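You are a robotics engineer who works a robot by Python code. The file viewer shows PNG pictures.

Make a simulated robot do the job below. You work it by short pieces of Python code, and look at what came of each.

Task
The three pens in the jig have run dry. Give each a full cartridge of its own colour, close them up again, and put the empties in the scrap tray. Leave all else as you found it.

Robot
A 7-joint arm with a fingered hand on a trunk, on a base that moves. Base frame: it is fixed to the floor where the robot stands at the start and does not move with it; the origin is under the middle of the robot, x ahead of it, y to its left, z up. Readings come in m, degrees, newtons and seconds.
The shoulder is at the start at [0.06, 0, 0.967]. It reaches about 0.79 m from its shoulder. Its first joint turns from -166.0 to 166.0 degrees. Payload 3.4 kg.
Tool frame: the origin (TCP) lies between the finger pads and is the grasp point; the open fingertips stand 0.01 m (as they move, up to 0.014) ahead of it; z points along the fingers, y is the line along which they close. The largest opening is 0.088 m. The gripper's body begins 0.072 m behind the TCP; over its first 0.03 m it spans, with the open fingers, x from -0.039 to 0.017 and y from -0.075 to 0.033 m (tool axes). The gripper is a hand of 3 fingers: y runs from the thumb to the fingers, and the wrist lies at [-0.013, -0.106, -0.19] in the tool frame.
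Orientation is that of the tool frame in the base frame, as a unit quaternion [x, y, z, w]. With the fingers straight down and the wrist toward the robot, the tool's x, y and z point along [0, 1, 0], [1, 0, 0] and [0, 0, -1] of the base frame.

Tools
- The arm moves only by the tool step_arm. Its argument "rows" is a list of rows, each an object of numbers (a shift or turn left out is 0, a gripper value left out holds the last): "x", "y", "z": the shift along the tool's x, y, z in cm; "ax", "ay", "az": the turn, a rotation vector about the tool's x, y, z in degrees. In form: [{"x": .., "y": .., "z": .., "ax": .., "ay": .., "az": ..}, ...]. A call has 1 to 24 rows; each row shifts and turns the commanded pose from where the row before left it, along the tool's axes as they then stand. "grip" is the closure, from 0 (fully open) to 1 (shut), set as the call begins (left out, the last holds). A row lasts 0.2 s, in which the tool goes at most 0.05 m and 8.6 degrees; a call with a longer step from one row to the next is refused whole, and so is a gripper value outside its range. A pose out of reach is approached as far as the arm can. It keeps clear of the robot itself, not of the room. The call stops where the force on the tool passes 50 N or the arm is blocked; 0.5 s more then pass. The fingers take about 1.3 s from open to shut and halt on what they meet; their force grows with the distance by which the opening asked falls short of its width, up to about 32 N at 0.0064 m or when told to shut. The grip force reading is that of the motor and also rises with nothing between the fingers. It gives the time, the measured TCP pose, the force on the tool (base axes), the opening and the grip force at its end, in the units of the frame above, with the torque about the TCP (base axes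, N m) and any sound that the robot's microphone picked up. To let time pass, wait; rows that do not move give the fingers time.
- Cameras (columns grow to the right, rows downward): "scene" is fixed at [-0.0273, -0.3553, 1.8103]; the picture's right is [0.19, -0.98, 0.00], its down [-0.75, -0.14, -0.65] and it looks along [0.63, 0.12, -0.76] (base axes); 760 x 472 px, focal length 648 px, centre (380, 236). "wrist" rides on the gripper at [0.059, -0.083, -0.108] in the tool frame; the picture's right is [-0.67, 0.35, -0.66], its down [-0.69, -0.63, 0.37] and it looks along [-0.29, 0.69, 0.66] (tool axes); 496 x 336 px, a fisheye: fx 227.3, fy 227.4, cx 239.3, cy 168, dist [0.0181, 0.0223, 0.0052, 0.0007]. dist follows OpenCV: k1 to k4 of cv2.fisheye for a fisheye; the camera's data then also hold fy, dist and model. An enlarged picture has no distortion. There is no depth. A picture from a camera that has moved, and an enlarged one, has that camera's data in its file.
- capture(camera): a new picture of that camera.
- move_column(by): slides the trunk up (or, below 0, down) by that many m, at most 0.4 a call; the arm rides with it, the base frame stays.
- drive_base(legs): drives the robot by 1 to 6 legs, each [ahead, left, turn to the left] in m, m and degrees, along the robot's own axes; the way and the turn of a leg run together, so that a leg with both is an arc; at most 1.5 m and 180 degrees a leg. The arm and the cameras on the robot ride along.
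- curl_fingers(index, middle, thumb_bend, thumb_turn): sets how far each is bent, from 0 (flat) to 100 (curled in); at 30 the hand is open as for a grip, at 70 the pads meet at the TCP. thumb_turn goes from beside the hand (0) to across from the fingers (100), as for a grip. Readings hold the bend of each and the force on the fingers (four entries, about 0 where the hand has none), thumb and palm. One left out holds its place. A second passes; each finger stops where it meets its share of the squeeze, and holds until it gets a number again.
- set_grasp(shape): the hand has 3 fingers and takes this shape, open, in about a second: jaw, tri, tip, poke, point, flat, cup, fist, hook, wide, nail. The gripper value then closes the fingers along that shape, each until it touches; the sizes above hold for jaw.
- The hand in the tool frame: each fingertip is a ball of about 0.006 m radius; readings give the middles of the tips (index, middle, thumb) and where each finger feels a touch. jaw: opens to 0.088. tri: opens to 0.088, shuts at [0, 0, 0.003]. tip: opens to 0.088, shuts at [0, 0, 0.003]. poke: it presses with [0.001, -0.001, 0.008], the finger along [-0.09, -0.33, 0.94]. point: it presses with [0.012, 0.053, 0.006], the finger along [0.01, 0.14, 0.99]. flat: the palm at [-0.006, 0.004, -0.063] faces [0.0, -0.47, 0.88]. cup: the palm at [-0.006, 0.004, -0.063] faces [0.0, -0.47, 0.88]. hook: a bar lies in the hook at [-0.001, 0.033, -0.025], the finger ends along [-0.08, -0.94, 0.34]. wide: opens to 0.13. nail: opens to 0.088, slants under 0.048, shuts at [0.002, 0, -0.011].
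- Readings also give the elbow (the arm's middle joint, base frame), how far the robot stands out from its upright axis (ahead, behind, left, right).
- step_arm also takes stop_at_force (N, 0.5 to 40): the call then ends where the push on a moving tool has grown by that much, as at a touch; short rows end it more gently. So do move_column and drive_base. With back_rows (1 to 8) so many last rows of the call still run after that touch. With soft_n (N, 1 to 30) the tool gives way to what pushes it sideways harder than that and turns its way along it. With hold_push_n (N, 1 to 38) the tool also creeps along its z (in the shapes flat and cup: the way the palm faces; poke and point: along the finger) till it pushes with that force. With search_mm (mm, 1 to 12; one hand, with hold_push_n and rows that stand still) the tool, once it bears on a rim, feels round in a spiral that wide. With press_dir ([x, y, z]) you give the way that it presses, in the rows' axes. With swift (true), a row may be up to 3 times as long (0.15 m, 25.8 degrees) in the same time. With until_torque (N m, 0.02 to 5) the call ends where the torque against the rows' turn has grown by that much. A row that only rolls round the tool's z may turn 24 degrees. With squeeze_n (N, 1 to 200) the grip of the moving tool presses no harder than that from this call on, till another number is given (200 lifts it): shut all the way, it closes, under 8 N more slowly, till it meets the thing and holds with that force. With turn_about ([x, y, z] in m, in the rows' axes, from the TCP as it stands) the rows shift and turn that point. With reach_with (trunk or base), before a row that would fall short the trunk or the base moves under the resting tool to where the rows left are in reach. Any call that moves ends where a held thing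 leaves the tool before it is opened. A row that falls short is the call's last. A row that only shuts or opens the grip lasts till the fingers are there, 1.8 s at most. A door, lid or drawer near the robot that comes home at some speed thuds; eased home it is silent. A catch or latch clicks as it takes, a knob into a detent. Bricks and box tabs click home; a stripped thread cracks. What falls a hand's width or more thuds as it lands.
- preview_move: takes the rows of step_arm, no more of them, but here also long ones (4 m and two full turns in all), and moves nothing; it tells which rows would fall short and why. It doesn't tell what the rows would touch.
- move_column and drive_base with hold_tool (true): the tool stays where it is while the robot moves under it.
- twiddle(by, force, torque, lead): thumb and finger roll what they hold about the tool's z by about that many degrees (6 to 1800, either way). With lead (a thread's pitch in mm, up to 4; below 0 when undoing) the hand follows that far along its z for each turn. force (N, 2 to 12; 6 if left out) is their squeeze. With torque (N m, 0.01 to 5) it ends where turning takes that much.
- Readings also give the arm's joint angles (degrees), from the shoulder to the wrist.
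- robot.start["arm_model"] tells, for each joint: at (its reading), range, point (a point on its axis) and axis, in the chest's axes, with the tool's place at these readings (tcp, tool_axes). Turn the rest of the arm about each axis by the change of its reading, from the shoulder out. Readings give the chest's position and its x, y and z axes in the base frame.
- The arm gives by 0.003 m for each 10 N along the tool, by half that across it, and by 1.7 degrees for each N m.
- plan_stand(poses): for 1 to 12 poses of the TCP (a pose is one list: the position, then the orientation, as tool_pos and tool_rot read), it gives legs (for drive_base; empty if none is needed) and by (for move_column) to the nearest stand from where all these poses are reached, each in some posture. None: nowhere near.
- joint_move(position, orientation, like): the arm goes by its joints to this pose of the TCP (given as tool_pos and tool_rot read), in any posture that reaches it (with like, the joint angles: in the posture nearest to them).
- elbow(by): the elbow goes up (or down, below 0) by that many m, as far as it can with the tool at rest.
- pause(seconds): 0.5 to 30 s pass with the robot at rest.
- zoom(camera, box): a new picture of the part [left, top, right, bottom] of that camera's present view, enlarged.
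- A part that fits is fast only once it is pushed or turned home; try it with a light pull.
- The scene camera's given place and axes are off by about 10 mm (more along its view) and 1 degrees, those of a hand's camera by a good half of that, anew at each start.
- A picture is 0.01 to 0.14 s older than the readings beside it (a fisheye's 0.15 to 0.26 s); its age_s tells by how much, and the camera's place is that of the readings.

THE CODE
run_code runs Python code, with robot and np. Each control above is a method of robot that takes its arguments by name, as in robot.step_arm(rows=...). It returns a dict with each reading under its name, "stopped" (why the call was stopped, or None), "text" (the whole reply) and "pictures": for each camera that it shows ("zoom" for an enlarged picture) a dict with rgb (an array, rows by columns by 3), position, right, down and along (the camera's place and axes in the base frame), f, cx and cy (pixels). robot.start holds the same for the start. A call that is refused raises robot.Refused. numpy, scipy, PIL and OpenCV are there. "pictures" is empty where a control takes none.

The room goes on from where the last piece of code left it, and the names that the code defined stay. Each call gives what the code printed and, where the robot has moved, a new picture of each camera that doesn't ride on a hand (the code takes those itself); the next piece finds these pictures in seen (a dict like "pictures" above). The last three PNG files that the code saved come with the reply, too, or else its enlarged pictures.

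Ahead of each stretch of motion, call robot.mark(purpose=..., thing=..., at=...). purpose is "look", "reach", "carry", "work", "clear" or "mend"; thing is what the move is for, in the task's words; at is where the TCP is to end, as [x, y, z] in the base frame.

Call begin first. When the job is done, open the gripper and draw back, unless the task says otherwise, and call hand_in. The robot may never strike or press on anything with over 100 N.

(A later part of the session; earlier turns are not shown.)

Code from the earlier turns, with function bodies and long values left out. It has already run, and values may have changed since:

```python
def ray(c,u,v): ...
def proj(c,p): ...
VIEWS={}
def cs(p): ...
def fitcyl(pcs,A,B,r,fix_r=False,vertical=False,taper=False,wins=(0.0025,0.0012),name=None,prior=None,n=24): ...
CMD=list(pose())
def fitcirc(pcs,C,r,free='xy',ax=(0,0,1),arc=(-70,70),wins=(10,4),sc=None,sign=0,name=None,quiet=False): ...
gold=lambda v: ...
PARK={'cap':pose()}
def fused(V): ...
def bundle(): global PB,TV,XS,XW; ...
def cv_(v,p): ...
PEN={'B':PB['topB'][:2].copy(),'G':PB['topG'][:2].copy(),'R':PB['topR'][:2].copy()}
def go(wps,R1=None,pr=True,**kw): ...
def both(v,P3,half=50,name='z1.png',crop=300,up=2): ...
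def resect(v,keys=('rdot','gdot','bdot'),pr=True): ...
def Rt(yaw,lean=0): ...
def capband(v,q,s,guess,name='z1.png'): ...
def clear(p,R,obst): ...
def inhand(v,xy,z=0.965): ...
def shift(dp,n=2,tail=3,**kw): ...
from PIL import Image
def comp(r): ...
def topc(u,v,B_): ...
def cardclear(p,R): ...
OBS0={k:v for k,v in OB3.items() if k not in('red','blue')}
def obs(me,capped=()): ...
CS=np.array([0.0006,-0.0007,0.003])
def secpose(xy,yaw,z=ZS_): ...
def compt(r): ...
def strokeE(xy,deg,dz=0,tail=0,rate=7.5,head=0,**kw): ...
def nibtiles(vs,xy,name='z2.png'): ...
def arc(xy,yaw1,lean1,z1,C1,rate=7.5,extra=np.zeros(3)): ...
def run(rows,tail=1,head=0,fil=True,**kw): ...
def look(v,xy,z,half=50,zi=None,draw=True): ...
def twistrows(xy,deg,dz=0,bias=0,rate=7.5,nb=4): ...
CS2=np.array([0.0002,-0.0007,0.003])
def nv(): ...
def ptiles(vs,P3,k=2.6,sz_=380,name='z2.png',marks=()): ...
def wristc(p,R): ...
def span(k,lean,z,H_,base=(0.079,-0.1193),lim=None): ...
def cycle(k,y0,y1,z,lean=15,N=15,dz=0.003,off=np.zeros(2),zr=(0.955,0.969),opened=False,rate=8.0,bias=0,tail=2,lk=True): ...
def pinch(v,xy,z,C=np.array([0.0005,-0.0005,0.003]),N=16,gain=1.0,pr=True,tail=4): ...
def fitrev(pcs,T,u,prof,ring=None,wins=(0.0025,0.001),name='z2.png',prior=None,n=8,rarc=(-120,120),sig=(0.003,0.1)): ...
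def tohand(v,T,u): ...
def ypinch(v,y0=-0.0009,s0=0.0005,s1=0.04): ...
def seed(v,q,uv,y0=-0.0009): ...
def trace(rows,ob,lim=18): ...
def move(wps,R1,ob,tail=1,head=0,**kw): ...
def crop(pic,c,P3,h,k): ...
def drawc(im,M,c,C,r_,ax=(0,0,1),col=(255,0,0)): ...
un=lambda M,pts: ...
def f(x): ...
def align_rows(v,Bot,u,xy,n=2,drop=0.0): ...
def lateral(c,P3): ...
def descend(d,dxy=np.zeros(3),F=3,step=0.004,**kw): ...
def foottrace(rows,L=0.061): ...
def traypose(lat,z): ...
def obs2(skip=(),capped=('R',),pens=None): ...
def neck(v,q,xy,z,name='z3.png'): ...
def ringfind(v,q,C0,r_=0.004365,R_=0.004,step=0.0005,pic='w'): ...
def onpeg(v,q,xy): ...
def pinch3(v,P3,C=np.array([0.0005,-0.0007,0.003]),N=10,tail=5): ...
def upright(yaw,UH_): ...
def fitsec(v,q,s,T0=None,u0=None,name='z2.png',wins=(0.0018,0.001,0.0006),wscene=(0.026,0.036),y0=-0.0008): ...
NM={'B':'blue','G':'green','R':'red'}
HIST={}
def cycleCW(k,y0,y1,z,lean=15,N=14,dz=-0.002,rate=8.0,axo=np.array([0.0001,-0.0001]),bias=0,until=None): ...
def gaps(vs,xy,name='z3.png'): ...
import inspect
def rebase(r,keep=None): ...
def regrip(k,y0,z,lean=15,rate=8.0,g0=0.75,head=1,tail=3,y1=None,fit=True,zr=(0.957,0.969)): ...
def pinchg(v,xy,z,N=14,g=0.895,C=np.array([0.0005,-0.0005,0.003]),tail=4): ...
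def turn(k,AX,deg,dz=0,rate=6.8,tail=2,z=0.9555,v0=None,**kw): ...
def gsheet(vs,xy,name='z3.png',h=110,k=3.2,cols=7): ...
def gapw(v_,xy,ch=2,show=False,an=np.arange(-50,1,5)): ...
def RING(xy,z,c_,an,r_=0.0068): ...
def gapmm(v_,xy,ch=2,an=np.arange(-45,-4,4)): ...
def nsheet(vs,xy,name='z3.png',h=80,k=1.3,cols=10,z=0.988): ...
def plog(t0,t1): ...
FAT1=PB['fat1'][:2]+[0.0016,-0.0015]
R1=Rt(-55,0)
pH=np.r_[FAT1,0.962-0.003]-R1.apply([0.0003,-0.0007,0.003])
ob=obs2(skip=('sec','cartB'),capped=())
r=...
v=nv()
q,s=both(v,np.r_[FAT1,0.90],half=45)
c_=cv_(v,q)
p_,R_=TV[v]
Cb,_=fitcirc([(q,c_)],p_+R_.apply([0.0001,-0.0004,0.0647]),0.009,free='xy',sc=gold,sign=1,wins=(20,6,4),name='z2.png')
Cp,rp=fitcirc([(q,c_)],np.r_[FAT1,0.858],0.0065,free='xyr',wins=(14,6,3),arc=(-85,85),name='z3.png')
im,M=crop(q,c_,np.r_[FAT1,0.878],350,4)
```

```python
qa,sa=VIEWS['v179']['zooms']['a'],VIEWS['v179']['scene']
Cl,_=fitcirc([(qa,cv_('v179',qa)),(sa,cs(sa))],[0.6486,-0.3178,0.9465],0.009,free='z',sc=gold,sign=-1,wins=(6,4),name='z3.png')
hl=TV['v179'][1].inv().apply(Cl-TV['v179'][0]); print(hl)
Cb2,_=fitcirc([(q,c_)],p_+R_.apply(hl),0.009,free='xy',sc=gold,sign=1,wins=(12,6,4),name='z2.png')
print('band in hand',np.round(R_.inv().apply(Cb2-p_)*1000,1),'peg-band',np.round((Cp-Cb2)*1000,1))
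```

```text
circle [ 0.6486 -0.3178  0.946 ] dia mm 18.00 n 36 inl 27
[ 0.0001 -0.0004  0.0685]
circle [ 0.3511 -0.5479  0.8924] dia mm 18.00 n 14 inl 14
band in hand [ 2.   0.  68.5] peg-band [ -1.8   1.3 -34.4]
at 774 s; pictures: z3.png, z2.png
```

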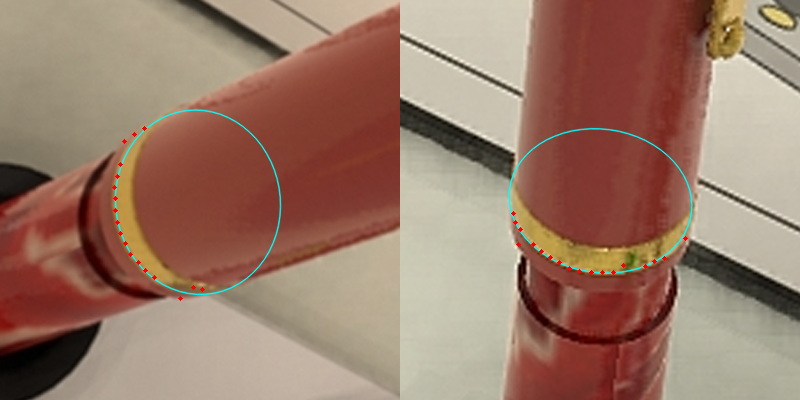

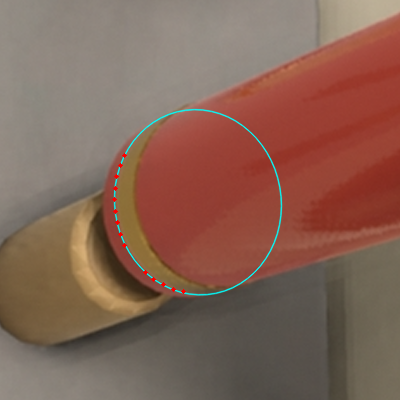

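```python
r=descend(0.038,dxy=np.array([-0.0016,0.0010,0]),F=2.5,step=0.004)
v=nv(); q,s=both(v,np.r_[FAT1,0.89],half=45)
```

```text
t 776.5 yaw -55 Fh 0.1 Fy -0.1 Fz 1.8 p [0.35, -0.5484, 0.9325] ff [10.4, 0.1, 10.6] Mz -0.01 tips [[0.9, 10.6, 3.3], [1.0, -13.0, 2.1]]  stopped in row 10: the force on the tool changed by as much as was asked; the commanded pose now lies on the row's line, as far along as the tool got
at 776 s; pictures: scene, z1.png
```

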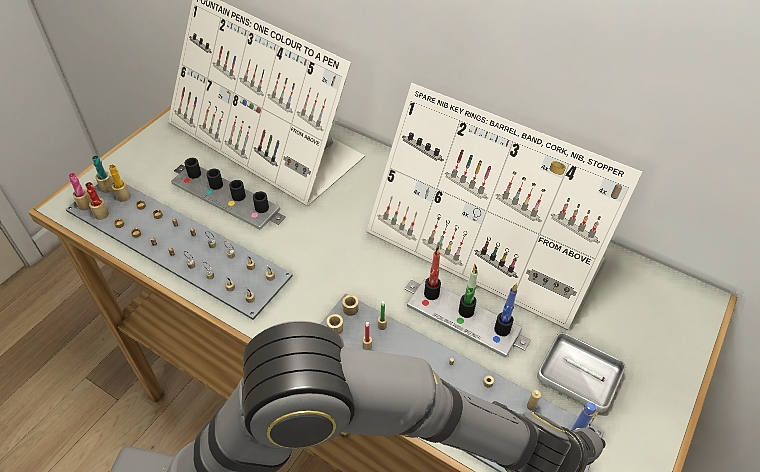

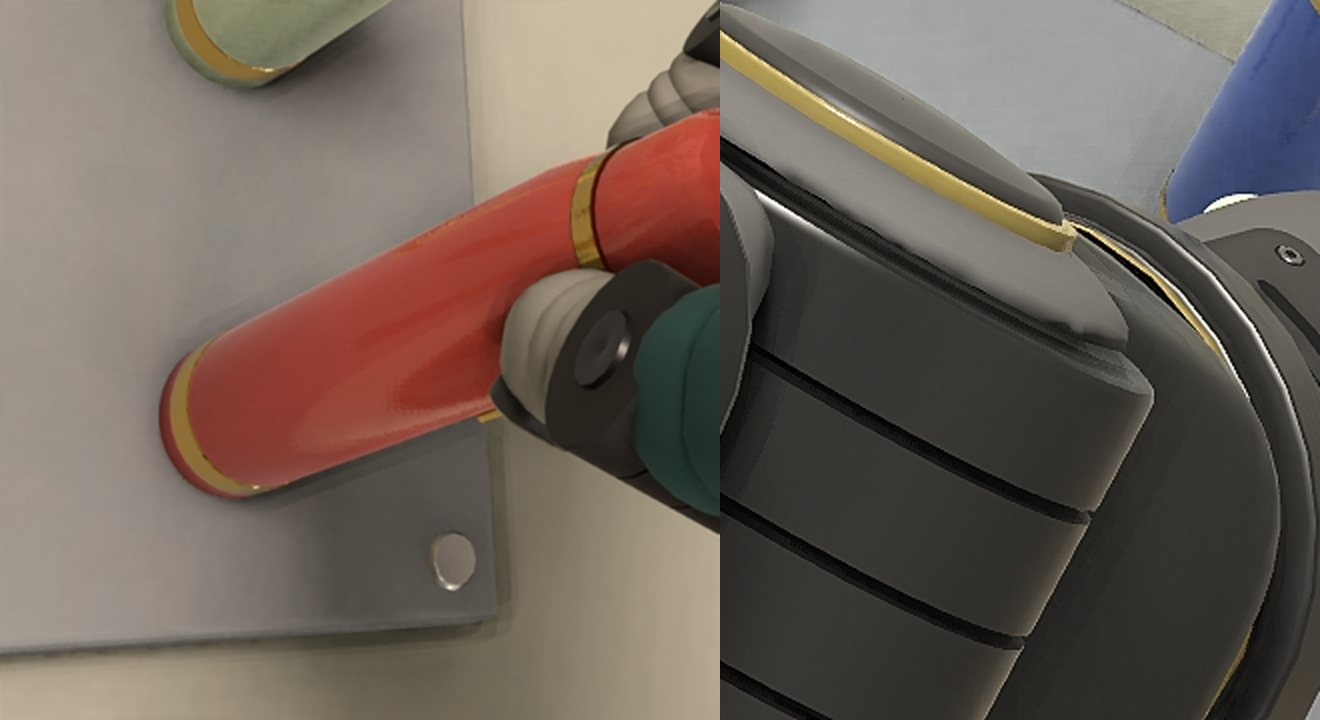

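```python
c_=cv_(v,q); print(TV[v][0],fused(VIEWS[v])[0],CMD[0])
Cr,_=fitcirc([(q,c_)],np.r_[Cp[:2],0.862],0.009,free='xy',sc=gold,sign=1,wins=(16,6,4),name='z2.png')
Cg,_=fitcirc([(q,c_)],np.r_[Cp[:2]+PB['fat2'][:2]-PB['fat1'][:2],0.862],0.009,free='xy',sc=gold,sign=1,wins=(16,6,4),name='z3.png')
print(np.round((Cg-Cr-(PB['fat2']-PB['fat1']))*1000,1), np.round((Cr-Cp)*1000,1), c_['position'])
```

```text
[ 0.349  -0.5485  0.933 ] [ 0.3497 -0.5485  0.9334] [ 0.3483 -0.5484  0.9325]
circle [ 0.3478 -0.5489  0.862 ] dia mm 18.00 n 12 inl 10
circle [ 0.3953 -0.566   0.862 ] dia mm 18.00 n 15 inl 15
[ 2.7 -0.9  0. ] [-1.5 -2.3  4. ] [ 0.3473 -0.4495  1.0359]
at 776 s; pictures: z2.png, z3.png
```

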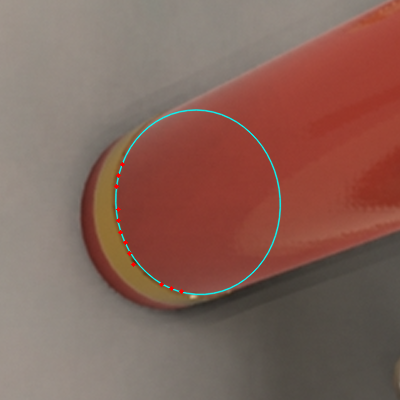

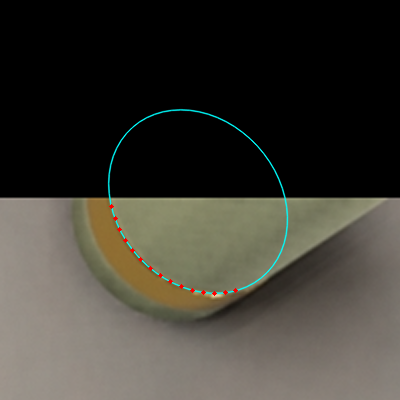

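```python
PARK['capR']=(np.array([0.3495,-0.5485,0.9328]),CMD[1]); CMD[0]=np.array([0.3492,-0.5485,0.9328])
OBS0['capR']=(np.array([0.3497,-0.5480]),0.948,0.011); OBS0.pop('cartB',None)
ob=obs2(skip=('sec','G','capR'),capped=())
for y in (-123,-121,-118,20,24,27):
    R_=Rt(y,15); p_=np.r_[PEN['G'],0.956]-R_.apply(CS); print(y,sorted(clear(p_,R_,ob).items(),key=lambda t:t[1])[:2])
print(span('G',15,0.956,1.0904,lim=0.72) if False else '')
RG=Rt(-121,15); pG=np.r_[PEN['G'],0.956]-RG.apply(CS2)
robot.mark(purpose='reach',thing='grip section of the green pen',at=pG.round(4).tolist())
r=move([CMD[0]+[0,0,0.06],pG+[-0.03,-0.02,0.10],pG+[0,0,0.085],pG+[0,0,0.05]],RG,ob,head=2,tail=3,grip=0.66,rspan=(0.12,0.85),blend=[0.025,0.02,0.015],step=0.036)
v=nv(); q,s=look(v,PEN['G'],0.975,zi=0.956)
```

```text
-123 [('R', 4), ('B', 24)]
-121 [('R', 5), ('B', 24)]
-118 [('R', 6), ('B', 22)]
20 [('B', 13), ('R', 47)]
24 [('B', 10), ('R', 44)]
27 [('B', 9), ('R', 42)]

rows 16 {'capG': 26, 'B': 37, 'R': 35} every row is in reach
t 781.6 yaw -121 Fh 0.5 Fy 0.1 Fz -0.1 p [0.6219, -0.3848, 1.0089] ff [0.0, 0.0, 0.0] Mz 0.0 tips [[0.4, 20.4, 4.3], [-0.1, -21.6, 3.2]]  
   reading-cmd [-1.6 -0.3  0.1] [-0.    0.1   0.12]
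resect ['gdot', 'bdot'] [ 0.6224 -0.384   1.0084] [-0.3  0.7 -0.6] [ 0.03  0.01 -0.05] res [-1.5 -1.5  1.9  2.6]
v182 TV-CMD [-0.8  0.5 -0.5] inhand [-11.4   -0.86  51.16]
at 782 s; pictures: scene, z1.png, z3.png
```

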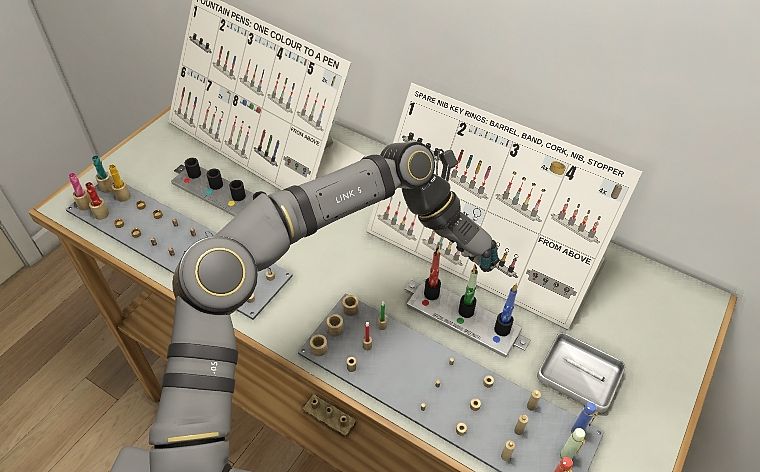

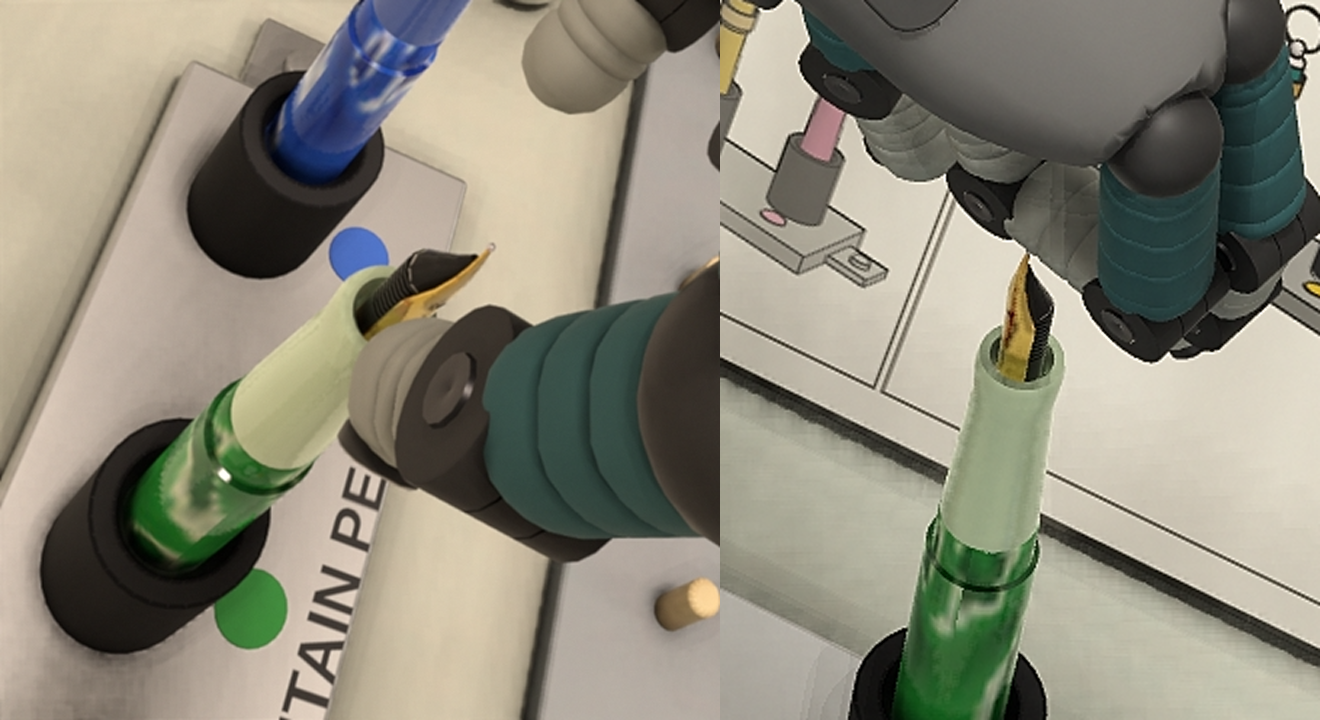

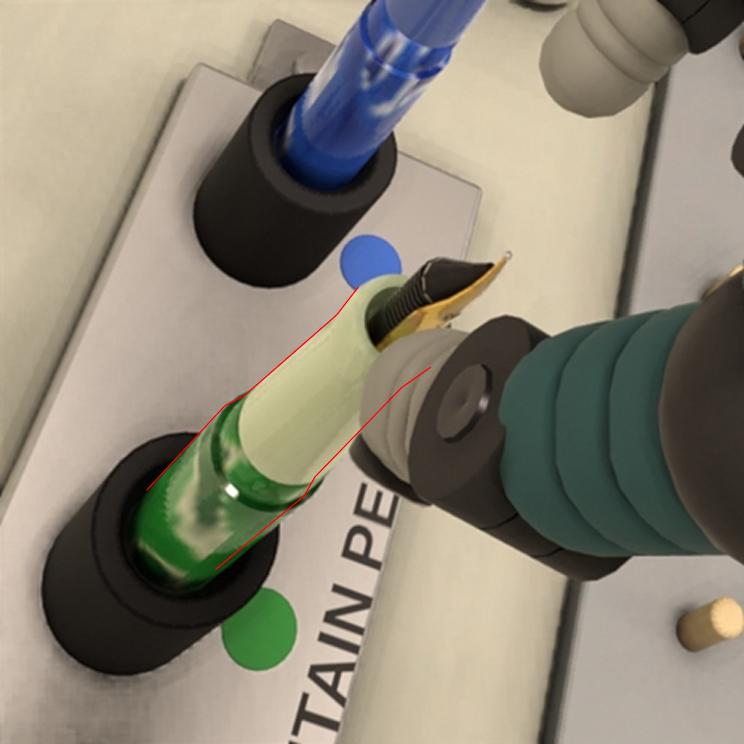

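```python
r=go([pG+[0.0003,0,0]],RG,step=0.02,tail=3,pr=False,grip=0.74); print(compt(r))
v=nv(); q,s=look(v,PEN['G'],0.96,zi=0.956)
A,B_,rr=fitcyl([(q,cv_(v,q)),(s,cs(s))],np.r_[PEN['G'],0.90],np.r_[PEN['G'],0.93],0.0077,vertical=True,name='z2.png')
```

```text
t 783.1 yaw -121 Fh -0.1 Fy -0.2 Fz -0.2 p [0.6244, -0.3847, 0.9591] ff [0.0, 0.1, 0.0] Mz 0.0 tips [[0.1, 17.1, 3.3], [-0.2, -18.5, 1.7]]  
resect ['gdot', 'bdot'] [ 0.6233 -0.3838  0.9582] [-0.7  1.2 -1.1] [ 0.03  0.01 -0.11] res [-3.  -2.3  3.9  4.1]
v183 TV-CMD [-0.6  0.8 -0.7] inhand [ 0.87 -0.16  2.55]
fit [ 0.6242 -0.3842  0.9   ] [ 0.6242 -0.3842  0.93  ] dia mm [15.5996 15.5996] n 86 inl 39 tilt [0. 0.]
at 783 s; pictures: scene, z1.png, z3.png, z2.png
```

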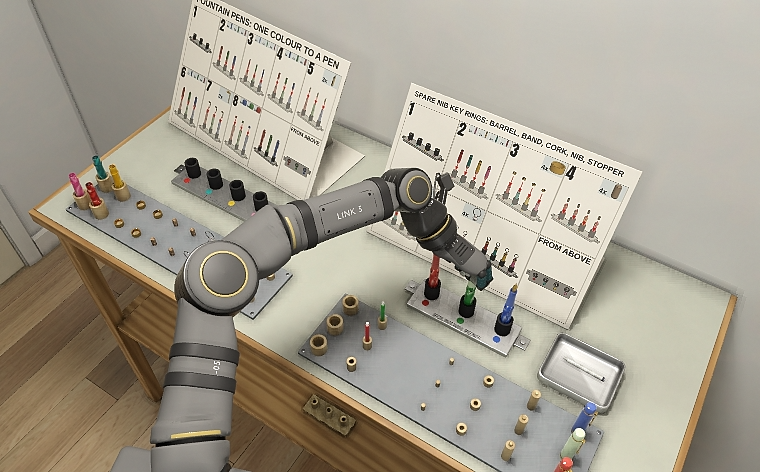

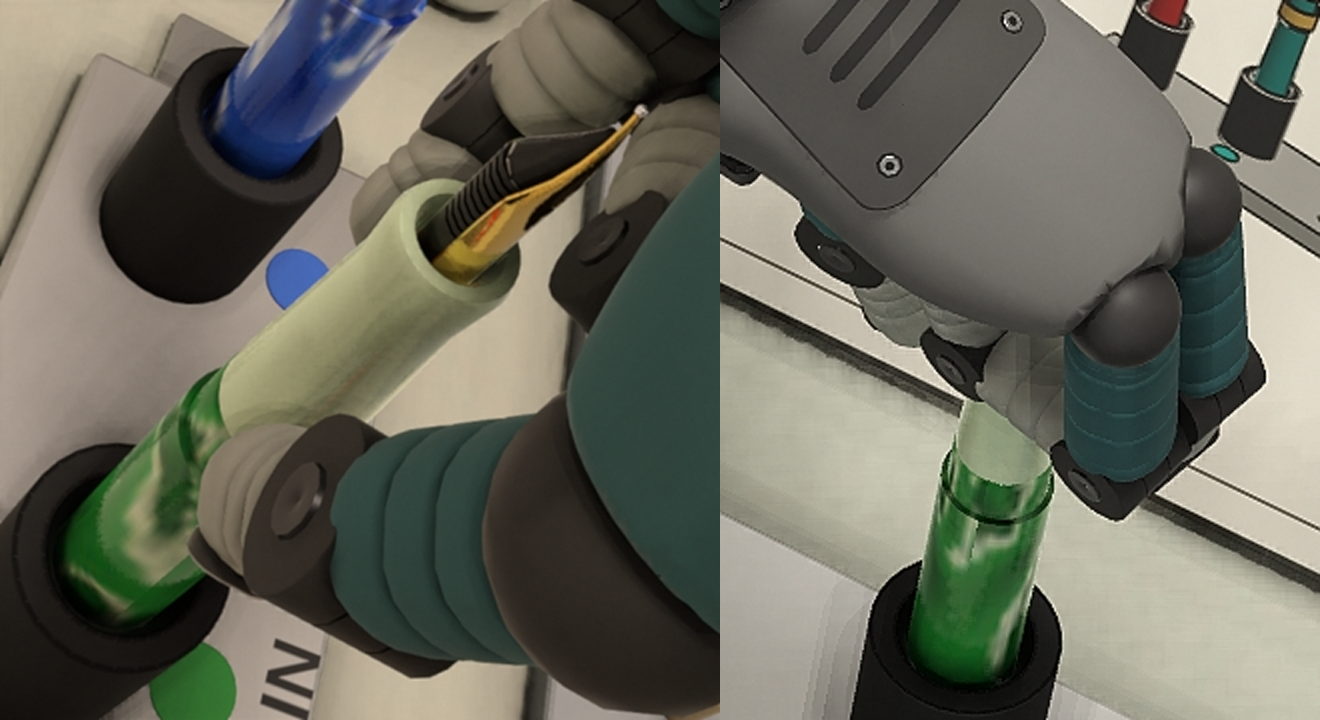

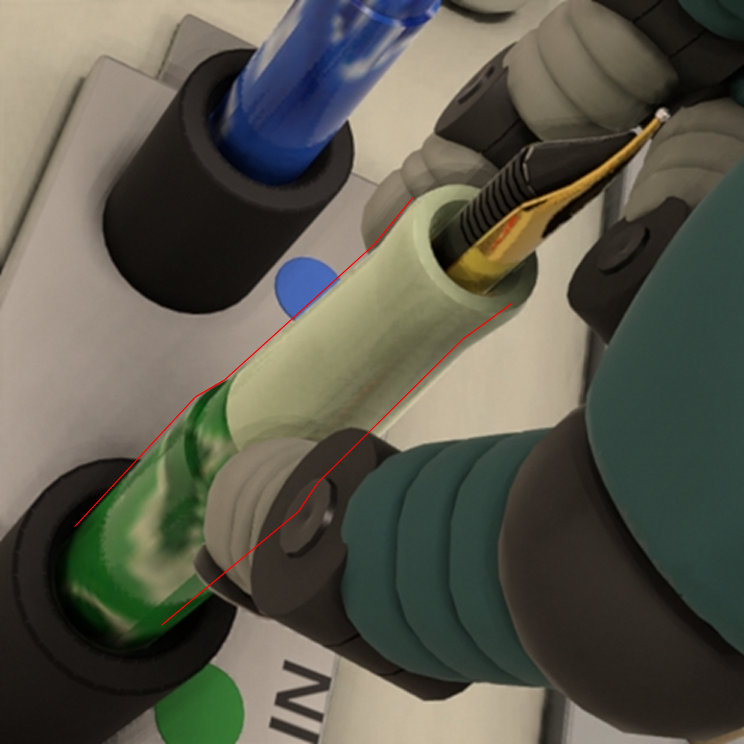

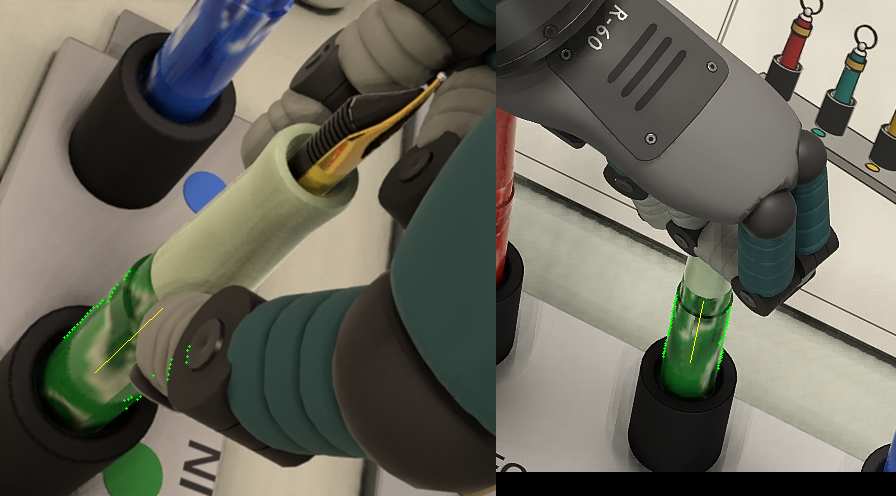

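```python
src=inspect.getsource(resect).replace('0.7<a/a0<1.4','0.93<a/a0<1.25').replace("ob.append((k,cam(p),c))","ob.append((k,cam(p),c)); AR.append(round(a/a0,2))").replace("p0,R0=TV[v]; ob=[]","p0,R0=TV[v]; ob=[]; AR=[]").replace("[o[0] for o in ob],","[o[0] for o in ob],AR,")
exec(src)
def secxy(v,xy,ztop=0.9765,name=None,pr=True):
    """section's axis from its top ring in the wrist picture (consistent with TV[v])"""
    q=VIEWS[v]['zooms']['a']; c_=cv_(v,q); g=lambda a:a.sum(1)
    import io,contextlib
    with contextlib.redirect_stdout(io.StringIO()): C0=ringfind(v,q,np.r_[xy,ztop],R_=0.003,step=0.0004)
    o,d=ray(c_,*proj(c_,C0)); C0=o+d*(ztop-o[2])/d[2]
    C,_=fitcirc([(q,c_)],C0,0.004365,free='xy',arc=(-115,115),wins=(4,2),sc=g,sign=1,quiet=True,name=name)
    nl,dv=lateral(c_,np.r_[xy,0]); e=np.r_[C[:2]-xy,0]
    if pr: print(v,'ring lat %.2f along %.2f'%(e@nl*1000,e@dv*1000))
    return xy+((e@nl)*nl+np.clip(e@dv*0.4,-0.0005,0.0005)*dv)[:2]
for v_,z in (('v164',.9555),('v165',.9555),('v166',.9555),('v167',.95),('v168',.95),('v169',.95),('v170',.95),('v171',.95),('v174',.9495),('v175',.9495)):
    a=secxy(v_,PEN['B']); print('    ',inhand(v_,a,z),inhand(v_,PEN['B'],z))
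v=nv(); q,s=look(v,PEN['G'],0.96,zi=0.956); a=secxy(v,PEN['G'],name='z2.png'); print(a,inhand(v,a,0.956))
```

```text
v164 ring lat -0.17 along 1.98
     [-1.72  2.04  1.52] [-1.41  1.62  1.6 ]
v165 ring lat -0.07 along 1.96
     [ 0.42 -0.37  2.22] [ 0.63 -0.83  2.27]
v166 ring lat 1.10 along 1.73
     [ 0.44 -0.12  2.12] [-0.41 -0.94  1.89]
v167 ring lat -0.07 along 1.63
     [ 0.58 -0.26  2.78] [ 0.76 -0.73  2.84]
v168 ring lat -0.20 along 1.44
     [ 0.65 -0.41  2.6 ] [ 0.95 -0.85  2.7 ]
v169 ring lat -0.05 along 1.06
     [ 0.01 -0.65  2.68] [ 0.15 -1.05  2.73]
v170 ring lat 0.10 along 1.50
     [ 0.96 -0.83  2.69] [ 0.99 -1.34  2.7 ]
v171 ring lat -0.01 along 1.70
     [ 0.58 -0.28  1.95] [ 0.7  -0.77  1.99]
v174 ring lat -0.11 along 0.82
     [-0.   -0.97  2.49] [ 0.18 -1.26  2.55]
v175 ring lat -0.16 along 0.94
     [ 0.44 -0.72  2.11] [ 0.67 -1.04  2.19]
resect ['gdot'] [np.float64(1.18)] [ 0.6243 -0.3842  0.959 ] [ 0.3  0.7 -0.3] [ 0.02 -0.01 -0.  ] res [-0.2  0.5]
v184 TV-CMD [0.4 0.4 0.1] inhand [-0.32 -0.02  3.02]
v184 ring lat 0.31 along 1.57
[ 0.6245 -0.385 ] [-0.19  0.55  3.05]
at 783 s; pictures: z1.png, z3.png, z2.png
```

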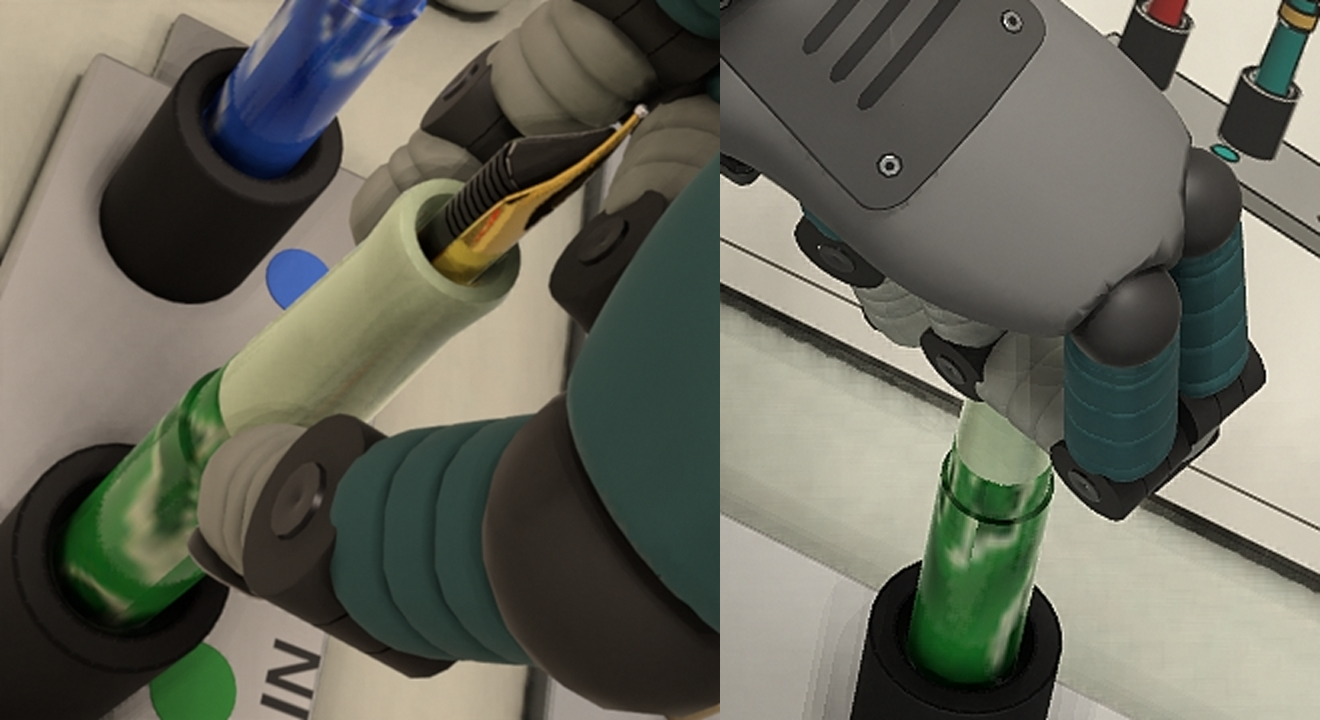

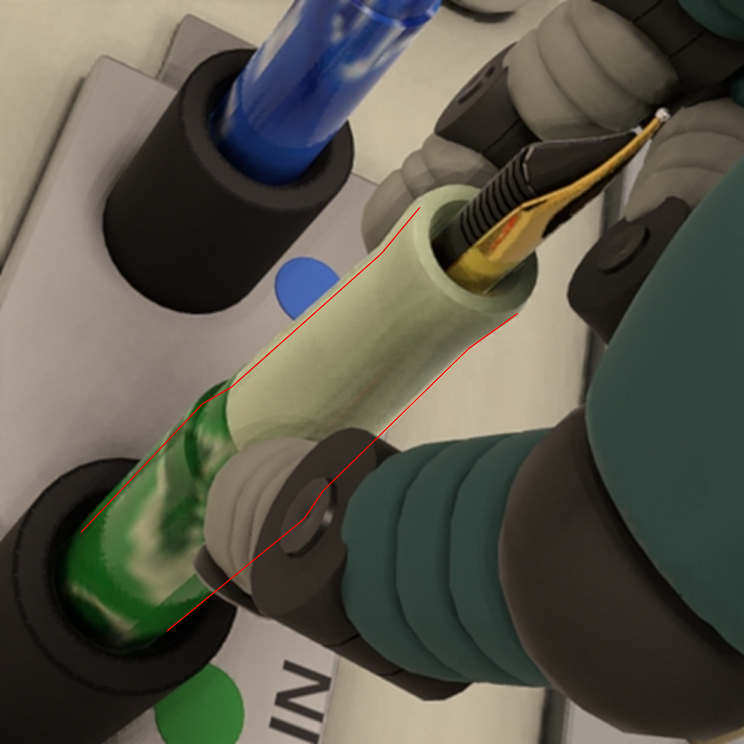

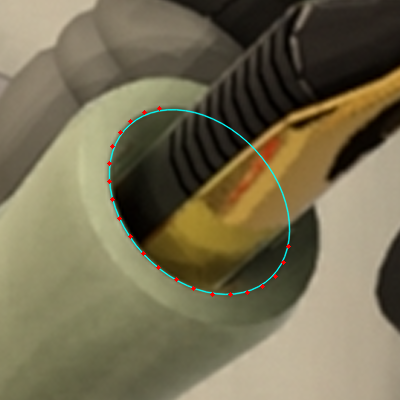

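```python
src=src.replace('0.93<a/a0<1.25','1.08<a/a0<1.32').replace('AR.append(round(a/a0,2))','AR.append(round(float(a/a0),2))'); exec(src)
def secxy(v,xy,ztop=0.9775,name=None,pr=True):
    q=VIEWS[v]['zooms']['a']; c_=cv_(v,q); g=lambda a:a.sum(1)
    import io,contextlib
    with contextlib.redirect_stdout(io.StringIO()): C0=ringfind(v,q,np.r_[xy,ztop],R_=0.0036,step=0.0004)
    o,d=ray(c_,*proj(c_,C0)); C0=o+d*(ztop-o[2])/d[2]
    C,_=fitcirc([(q,c_)],C0,0.004365,free='xy',arc=(-115,115),wins=(4,2),sc=g,sign=1,quiet=True,name=name)
    nl,dv=lateral(c_,np.r_[xy,0]); e=np.r_[C[:2]-xy,0]
    if pr: print(v,'ring lat %.2f along %.2f'%(e@nl*1000,e@dv*1000))
    return xy+((e@nl)*nl)[:2] if abs(e@nl)<0.002 else xy
a=secxy(v,PEN['G'])
robot.mark(purpose='work',thing='grip section of the green pen',at=(np.r_[PEN['G'],0.956]-Rt(24,15).apply(CS)).round(4).tolist())
AX,r=pinchg(v,a,0.956,N=16,g=0.97,tail=5)
r,v2=turn('G',AX,145,dz=0.0004,rate=6.8,z=0.956,v0=v,until_torque=0.07); gaps([v,v2],PEN['G'])
```

```text
v184 ring lat 0.32 along 0.70
shift [-0.7 -0.2  0. ] t 785.2 yaw -121 Fh 1.0 Fy 1.0 Fz 0.6 p [0.6233, -0.3861, 0.9589] ff [8.5, 0.1, 7.3] Mz 0.02 tips [[0.3, 8.9, 4.2], [-0.8, -11.2, 3.2]]   gap 0.0061 gf 7.2
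t 790.9 yaw 24 Fh 7.7 Fy -0.0 Fz -0.5 p [0.6244, -0.3833, 0.9601] ff [14.9, 0.0, 16.1] Mz -0.02 tips [[1.3, 7.0, 2.8], [2.4, -9.9, 1.9]]  
resect [] [] [ 0.6251 -0.3848  0.9595] [0. 0. 0.] [0. 0. 0.] res []
v185 TV-CMD [-0.4  1.2  0.2] inhand [-0.41 -0.21  3.47]
at 791 s; pictures: scene, z1.png, z2.png, z3.png
```

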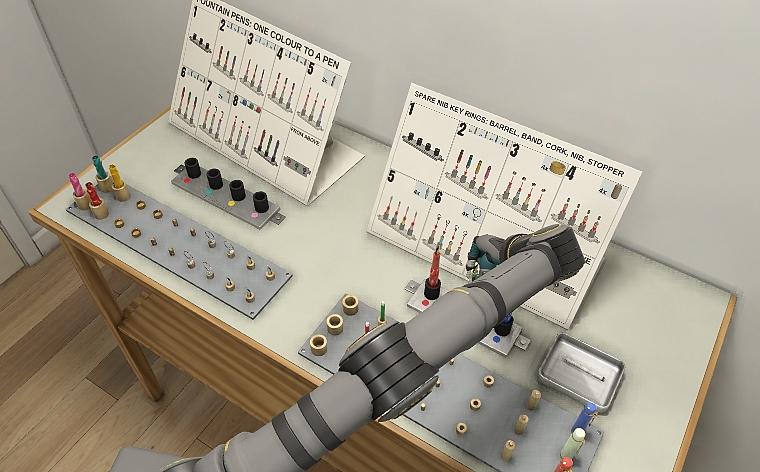

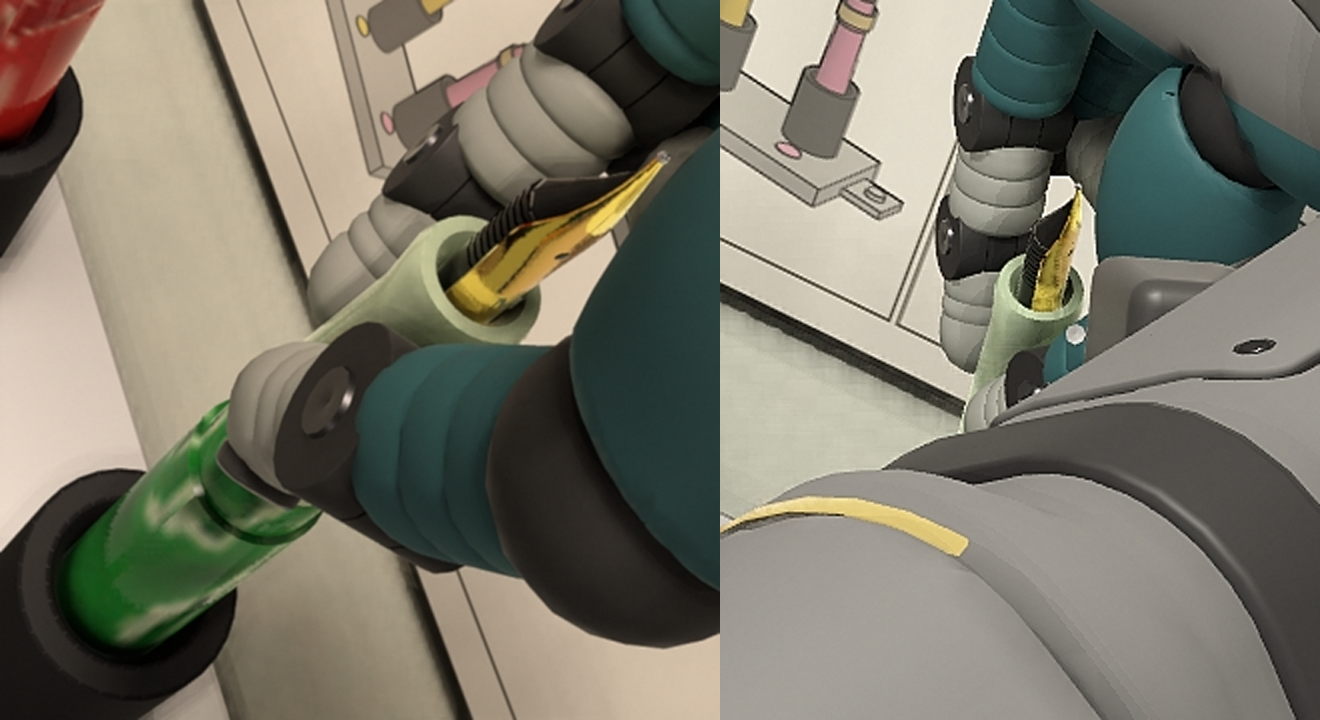

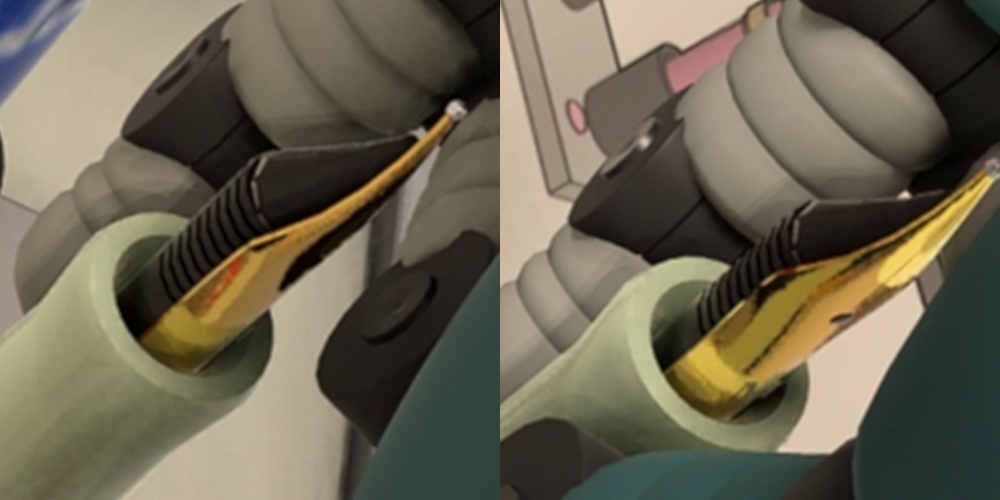

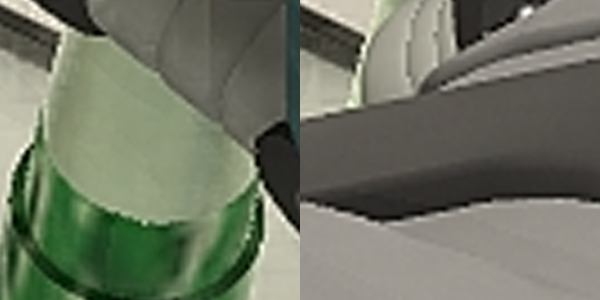

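```python
def regrip(k,y0,z,lean=15,rate=8.0,g0=0.75,head=1,tail=3,y1=None,ztop=0.9775):
    xy=PEN[k]
    robot.mark(purpose='work',thing='grip section of the %s pen'%NM[k],at=(np.r_[xy,z]-Rt(y0 if y1 is None else y1,lean).apply(CS)).round(4).tolist())
    rows=arc(xy,y0,lean,z,CS2,rate=rate); tail=min(tail,24-len(rows)-head)
    r=run(rows,head=head,tail=tail,grip=g0)
    v=nv(); q,s=look(v,xy,0.96,zi=z,draw=False)
    try: a=secxy(v,xy,ztop)
    except Exception as e: a=xy; print('no ring',e)
    return v,a
def stroke2(k,y0,y1,z=0.956,dz=0.0004,N=10,g=0.925,ztop=0.9775,rate=6.8,lean=15,**kw):
    v,a=regrip(k,y0,z,y1=y1,ztop=ztop,lean=lean)
    if np.linalg.norm(a-PEN[k])>0.0015: print('CHECK ring'); return None,v
    AX,r=pinchg(v,a,z,N=N,g=g,tail=4)
    F=np.array(r.get('mean force') or r['wrist_force'])
    if np.linalg.norm(F[:2])>2.5 or r['finger forces'][4]<2: print('CHECK pinch'); return None,v
    return turn(k,AX,y1-y0,dz=dz,rate=rate,z=z,v0=v,**kw)
exec(src.replace('1.08<a/a0<1.32','0.98<a/a0<1.32').replace("if 0.98<","print(k,round(float(a/a0),2),end=' ')\n        if 0.98<"))
r,v2=stroke2('G',-121,24)
```

```text
t 797.0 yaw -121 Fh -0.3 Fy -0.1 Fz -0.0 p [0.6234, -0.383, 0.9592] ff [0.0, 0.0, 0.1] Mz 0.01 tips [[-0.9, 16.7, 3.2], [0.4, -18.1, 2.0]]  
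   reading-cmd [-0.1  1.5  0.4] [-0.02 -0.03 -0.02]
rdot 7.05 gdot 1.2 bdot 0.64 resect ['gdot'] [1.2] [ 0.6235 -0.3825  0.9586] [ 0.2  1.  -0.3] [ 0.02 -0.01 -0.01] res [-0.1  0.6]
v186 TV-CMD [ 0.   1.7 -0.3] inhand [1.28 1.05 3.03]
v186 ring lat 0.38 along 0.91
shift [ 0.1 -2.   0. ] t 799.1 yaw -121 Fh 0.5 Fy -0.0 Fz 0.0 p [0.6248, -0.3868, 0.9586] ff [7.1, 0.0, 7.3] Mz 0.01 tips [[1.4, 10.2, 4.1], [0.2, -9.9, 2.4]]   gap 0.0094 gf 9.0
t 804.3 yaw 24 Fh 2.1 Fy -0.5 Fz -0.3 p [0.6249, -0.3855, 0.9598] ff [7.4, 0.0, 8.2] Mz -0.01 tips [[0.9, 8.2, 3.3], [0.0, -10.9, 2.6]]  
rdot 1.36 gdot 1.33 bdot 1.31 resect ['bdot'] [1.31] [ 0.6247 -0.3844  0.9589] [-0.8  2.  -0.6] [ 0.05  0.01 -0.03] res [-1.2 -0.5]
v187 TV-CMD [-1.2  3.  -0.5] inhand [-0.78  0.03  2.77]
at 804 s; pictures: scene, z1.png, z2.png
```

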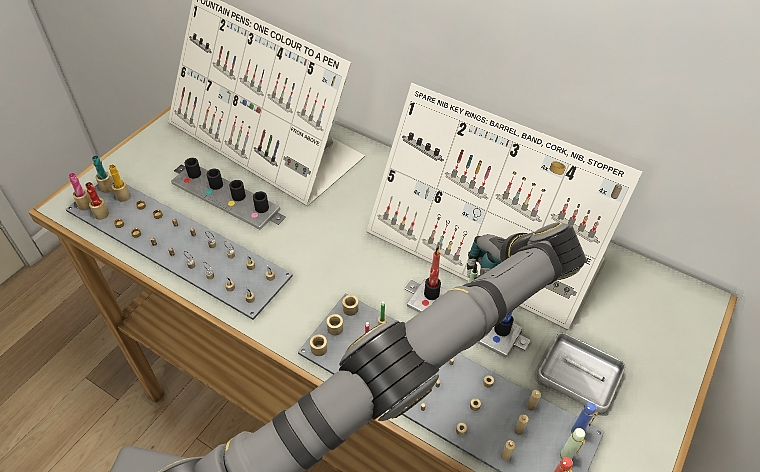

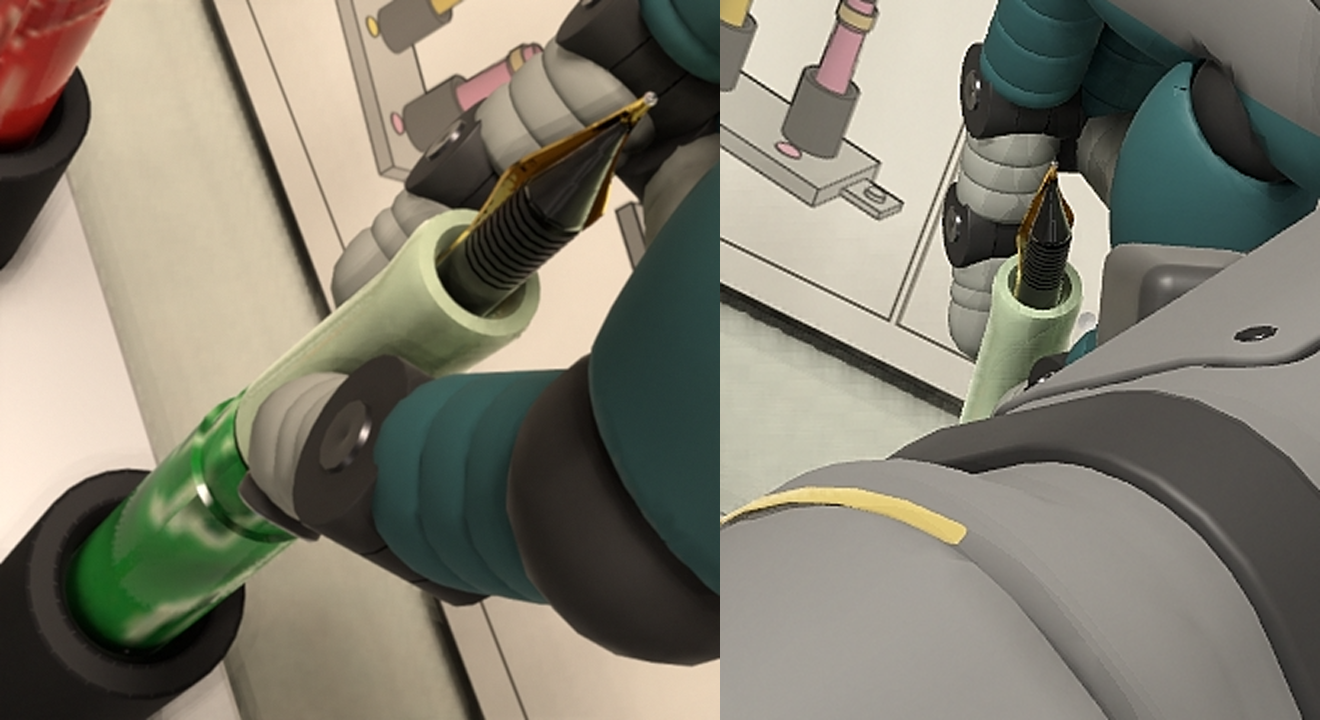

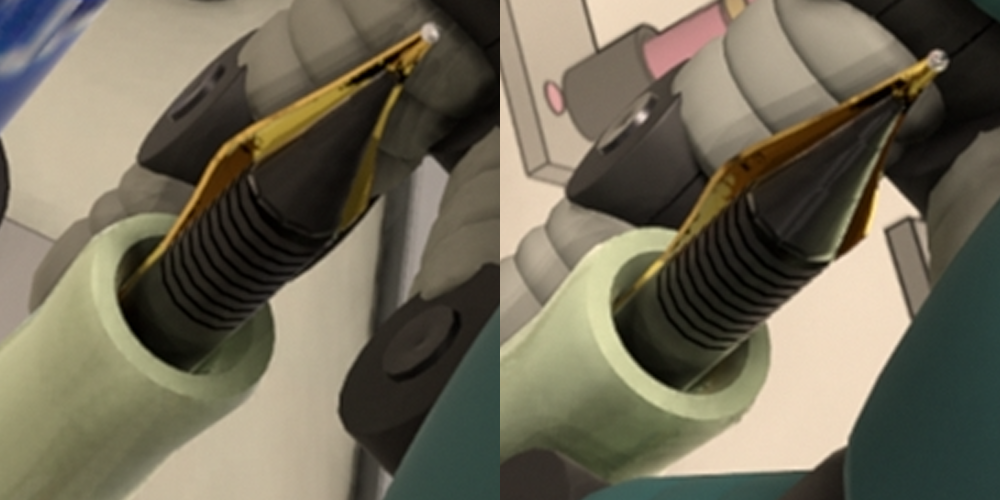

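```python
exec(src.replace('1.08<a/a0<1.32','1.1<a/a0<1.48'))
def regrip(k,y0,z,lean=15,rate=8.0,g0=0.75,head=1,tail=3,y1=None,ztop=0.9775):
    xy=PEN[k]
    robot.mark(purpose='work',thing='grip section of the %s pen'%NM[k],at=(np.r_[xy,z]-Rt(y0 if y1 is None else y1,lean).apply(CS)).round(4).tolist())
    rows=arc(xy,y0,lean,z,CS2,rate=rate); tail=min(tail,24-len(rows)-head)
    r=run(rows,head=head,tail=tail,grip=g0)
    v=nv(); q,s=look(v,xy,0.96,zi=z,draw=False)
    try: a=secxy(v,xy,ztop)
    except Exception as e: a=xy; print('no ring',e)
    CMD[0]=CMD[0]+0.7*(TV[v][0]-np.r_[a-xy,0]-CMD[0])*[1,1,0.5]
    return v,a
def okend(r): 
    F=np.array(r.get('mean force') or r['wrist_force']); return r['stopped'] is None and np.linalg.norm(F[:2])<5.5 and min(r['finger forces'][0],r['finger forces'][4])>3
CMD[0]=CMD[0]+[0,0.0014,0]
for i in range(3):
    r,v2=stroke2('G',-121,24,ztop=0.9781+0.0003*i)
    if r is None or not okend(r): print('HALT'); break
nibtiles([x for p_ in HIST['G'][-2:] for x in p_],PEN['G']); gaps([p_[0] for p_ in HIST['G']],PEN['G'])
```

```text
t 810.0 yaw -121 Fh 0.1 Fy 0.1 Fz 0.1 p [0.6222, -0.3825, 0.96] ff [0.0, 0.1, 0.0] Mz 0.01 tips [[0.4, 16.9, 3.3], [0.6, -18.3, 1.3]]  
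   reading-cmd [-1.3  2.   1.2] [-0.05 -0.    0.23]
resect ['gdot'] [1.21] [ 0.6229 -0.3829  0.959 ] [-0.   0.8 -0.2] [ 0.02 -0.   -0.  ] res [0.  0.5]
v188 TV-CMD [-0.3  1.2 -0.1] inhand [1.4  0.36 3.5 ]
v188 ring lat 0.40 along 0.94
shift [ 0.7 -1.5  0. ] t 811.4 yaw -121 Fh -0.5 Fy -0.6 Fz -0.2 p [0.6231, -0.3866, 0.9582] ff [7.1, 0.0, 8.0] Mz 0.0 tips [[1.2, 10.9, 2.9], [1.1, -9.4, 2.6]]   gap 0.0122 gf 9.8
t 816.7 yaw 24 Fh -0.7 Fy -3.2 Fz -0.4 p [0.6249, -0.386, 0.9584] ff [6.3, 0.0, 8.7] Mz 0.01 tips [[1.4, 9.3, 3.2], [0.8, -10.6, 1.9]]  
resect ['rdot', 'gdot', 'bdot'] [1.36, 1.33, 1.32] [ 0.6256 -0.3855  0.9592] [-0.   0.5  0.1] [0.01 0.   0.01] res [-0.3  0.  -0.1 -0.4  0.2  0.1]
v189 TV-CMD [-0.2  0.2 -0.2] inhand [ 0.54 -0.38  3.5 ]
t 822.5 yaw -121 Fh -0.2 Fy -0.2 Fz 0.1 p [0.6222, -0.3839, 0.9579] ff [0.0, 0.1, 0.0] Mz 0.01 tips [[-1.1, 17.6, 2.9], [-0.1, -18.3, 2.4]]  
   reading-cmd [-1.3  0.6 -0.9] [-0.2  -0.08  0.33]
resect ['gdot'] [1.2] [ 0.6229 -0.3839  0.9583] [ 0.3  0.3 -0.2] [ 0.01 -0.01 -0.  ] res [-0.2  0.2]
v190 TV-CMD [-0.3  0.5 -0.4] inhand [ 1.15 -0.47  2.66]
v190 ring lat 0.21 along 0.70
shift [ 0.6 -0.5  0. ] t 824.7 yaw -121 Fh -0.6 Fy -1.2 Fz 0.1 p [0.6234, -0.3855, 0.9593] ff [7.2, 0.1, 8.7] Mz -0.01 tips [[0.5, 10.5, 2.6], [0.2, -10.0, 1.5]]   gap 0.0106 gf 10.6
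t 829.8 yaw 24 Fh -0.9 Fy -3.5 Fz -0.3 p [0.625, -0.387, 0.9592] ff [7.3, 0.0, 9.6] Mz -0.01 tips [[2.6, 9.6, 2.2], [2.3, -10.6, 1.6]]  
resect ['rdot', 'gdot', 'bdot'] [1.37, 1.34, 1.32] [ 0.6258 -0.3863  0.9598] [0.4 0.  0.3] [ 0.02 -0.02 -0.11] res [ 2.1 -0.2  0.2 -0.7 -1.7  0.7]
v191 TV-CMD [-0.  -0.8  0.9] inhand [ 1.14 -0.21  4.24]
t 835.8 yaw -121 Fh 0.2 Fy -0.2 Fz 0.1 p [0.6229, -0.3841, 0.959] ff [0.1, 0.0, 0.0] Mz 0.0 tips [[-0.4, 16.3, 2.9], [0.0, -17.1, 2.7]]  
   reading-cmd [-0.6  0.4  0.2] [-0.35 -0.15  0.43]
resect ['gdot'] [1.2] [ 0.6236 -0.3835  0.9586] [ 0.6  0.6 -0.4] [ 0.01 -0.01 -0.  ] res [-0.4  0.4]
v192 TV-CMD [ 0.2  0.9 -0.3] inhand [0.69 0.16 2.91]
v192 ring lat 0.29 along 0.98
shift [-0.  -0.9  0. ] t 837.9 yaw -121 Fh -0.4 Fy -1.3 Fz 0.2 p [0.6228, -0.3841, 0.9583] ff [7.3, 0.0, 8.9] Mz 0.0 tips [[1.1, 10.0, 2.8], [0.2, -9.7, 1.6]]   gap 0.0106 gf 9.5
t 843.2 yaw 24 Fh -0.1 Fy -2.2 Fz 0.1 p [0.6238, -0.3864, 0.9604] ff [7.2, 0.1, 9.3] Mz 0.02 tips [[0.8, 9.2, 3.4], [1.4, -10.1, 1.2]]  
resect ['rdot', 'gdot', 'bdot'] [1.37, 1.34, 1.33] [ 0.626  -0.386   0.9596] [ 0.8  0.1 -0.1] [-0.   -0.02 -0.01] res [ 0.3  0.4  0.  -0.4 -0.1 -0.1]
v193 TV-CMD [ 0.3 -0.3  0.5] inhand [ 0.93 -0.51  4.04]
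at 843 s; pictures: scene, z1.png, z2.png, z3.png
```

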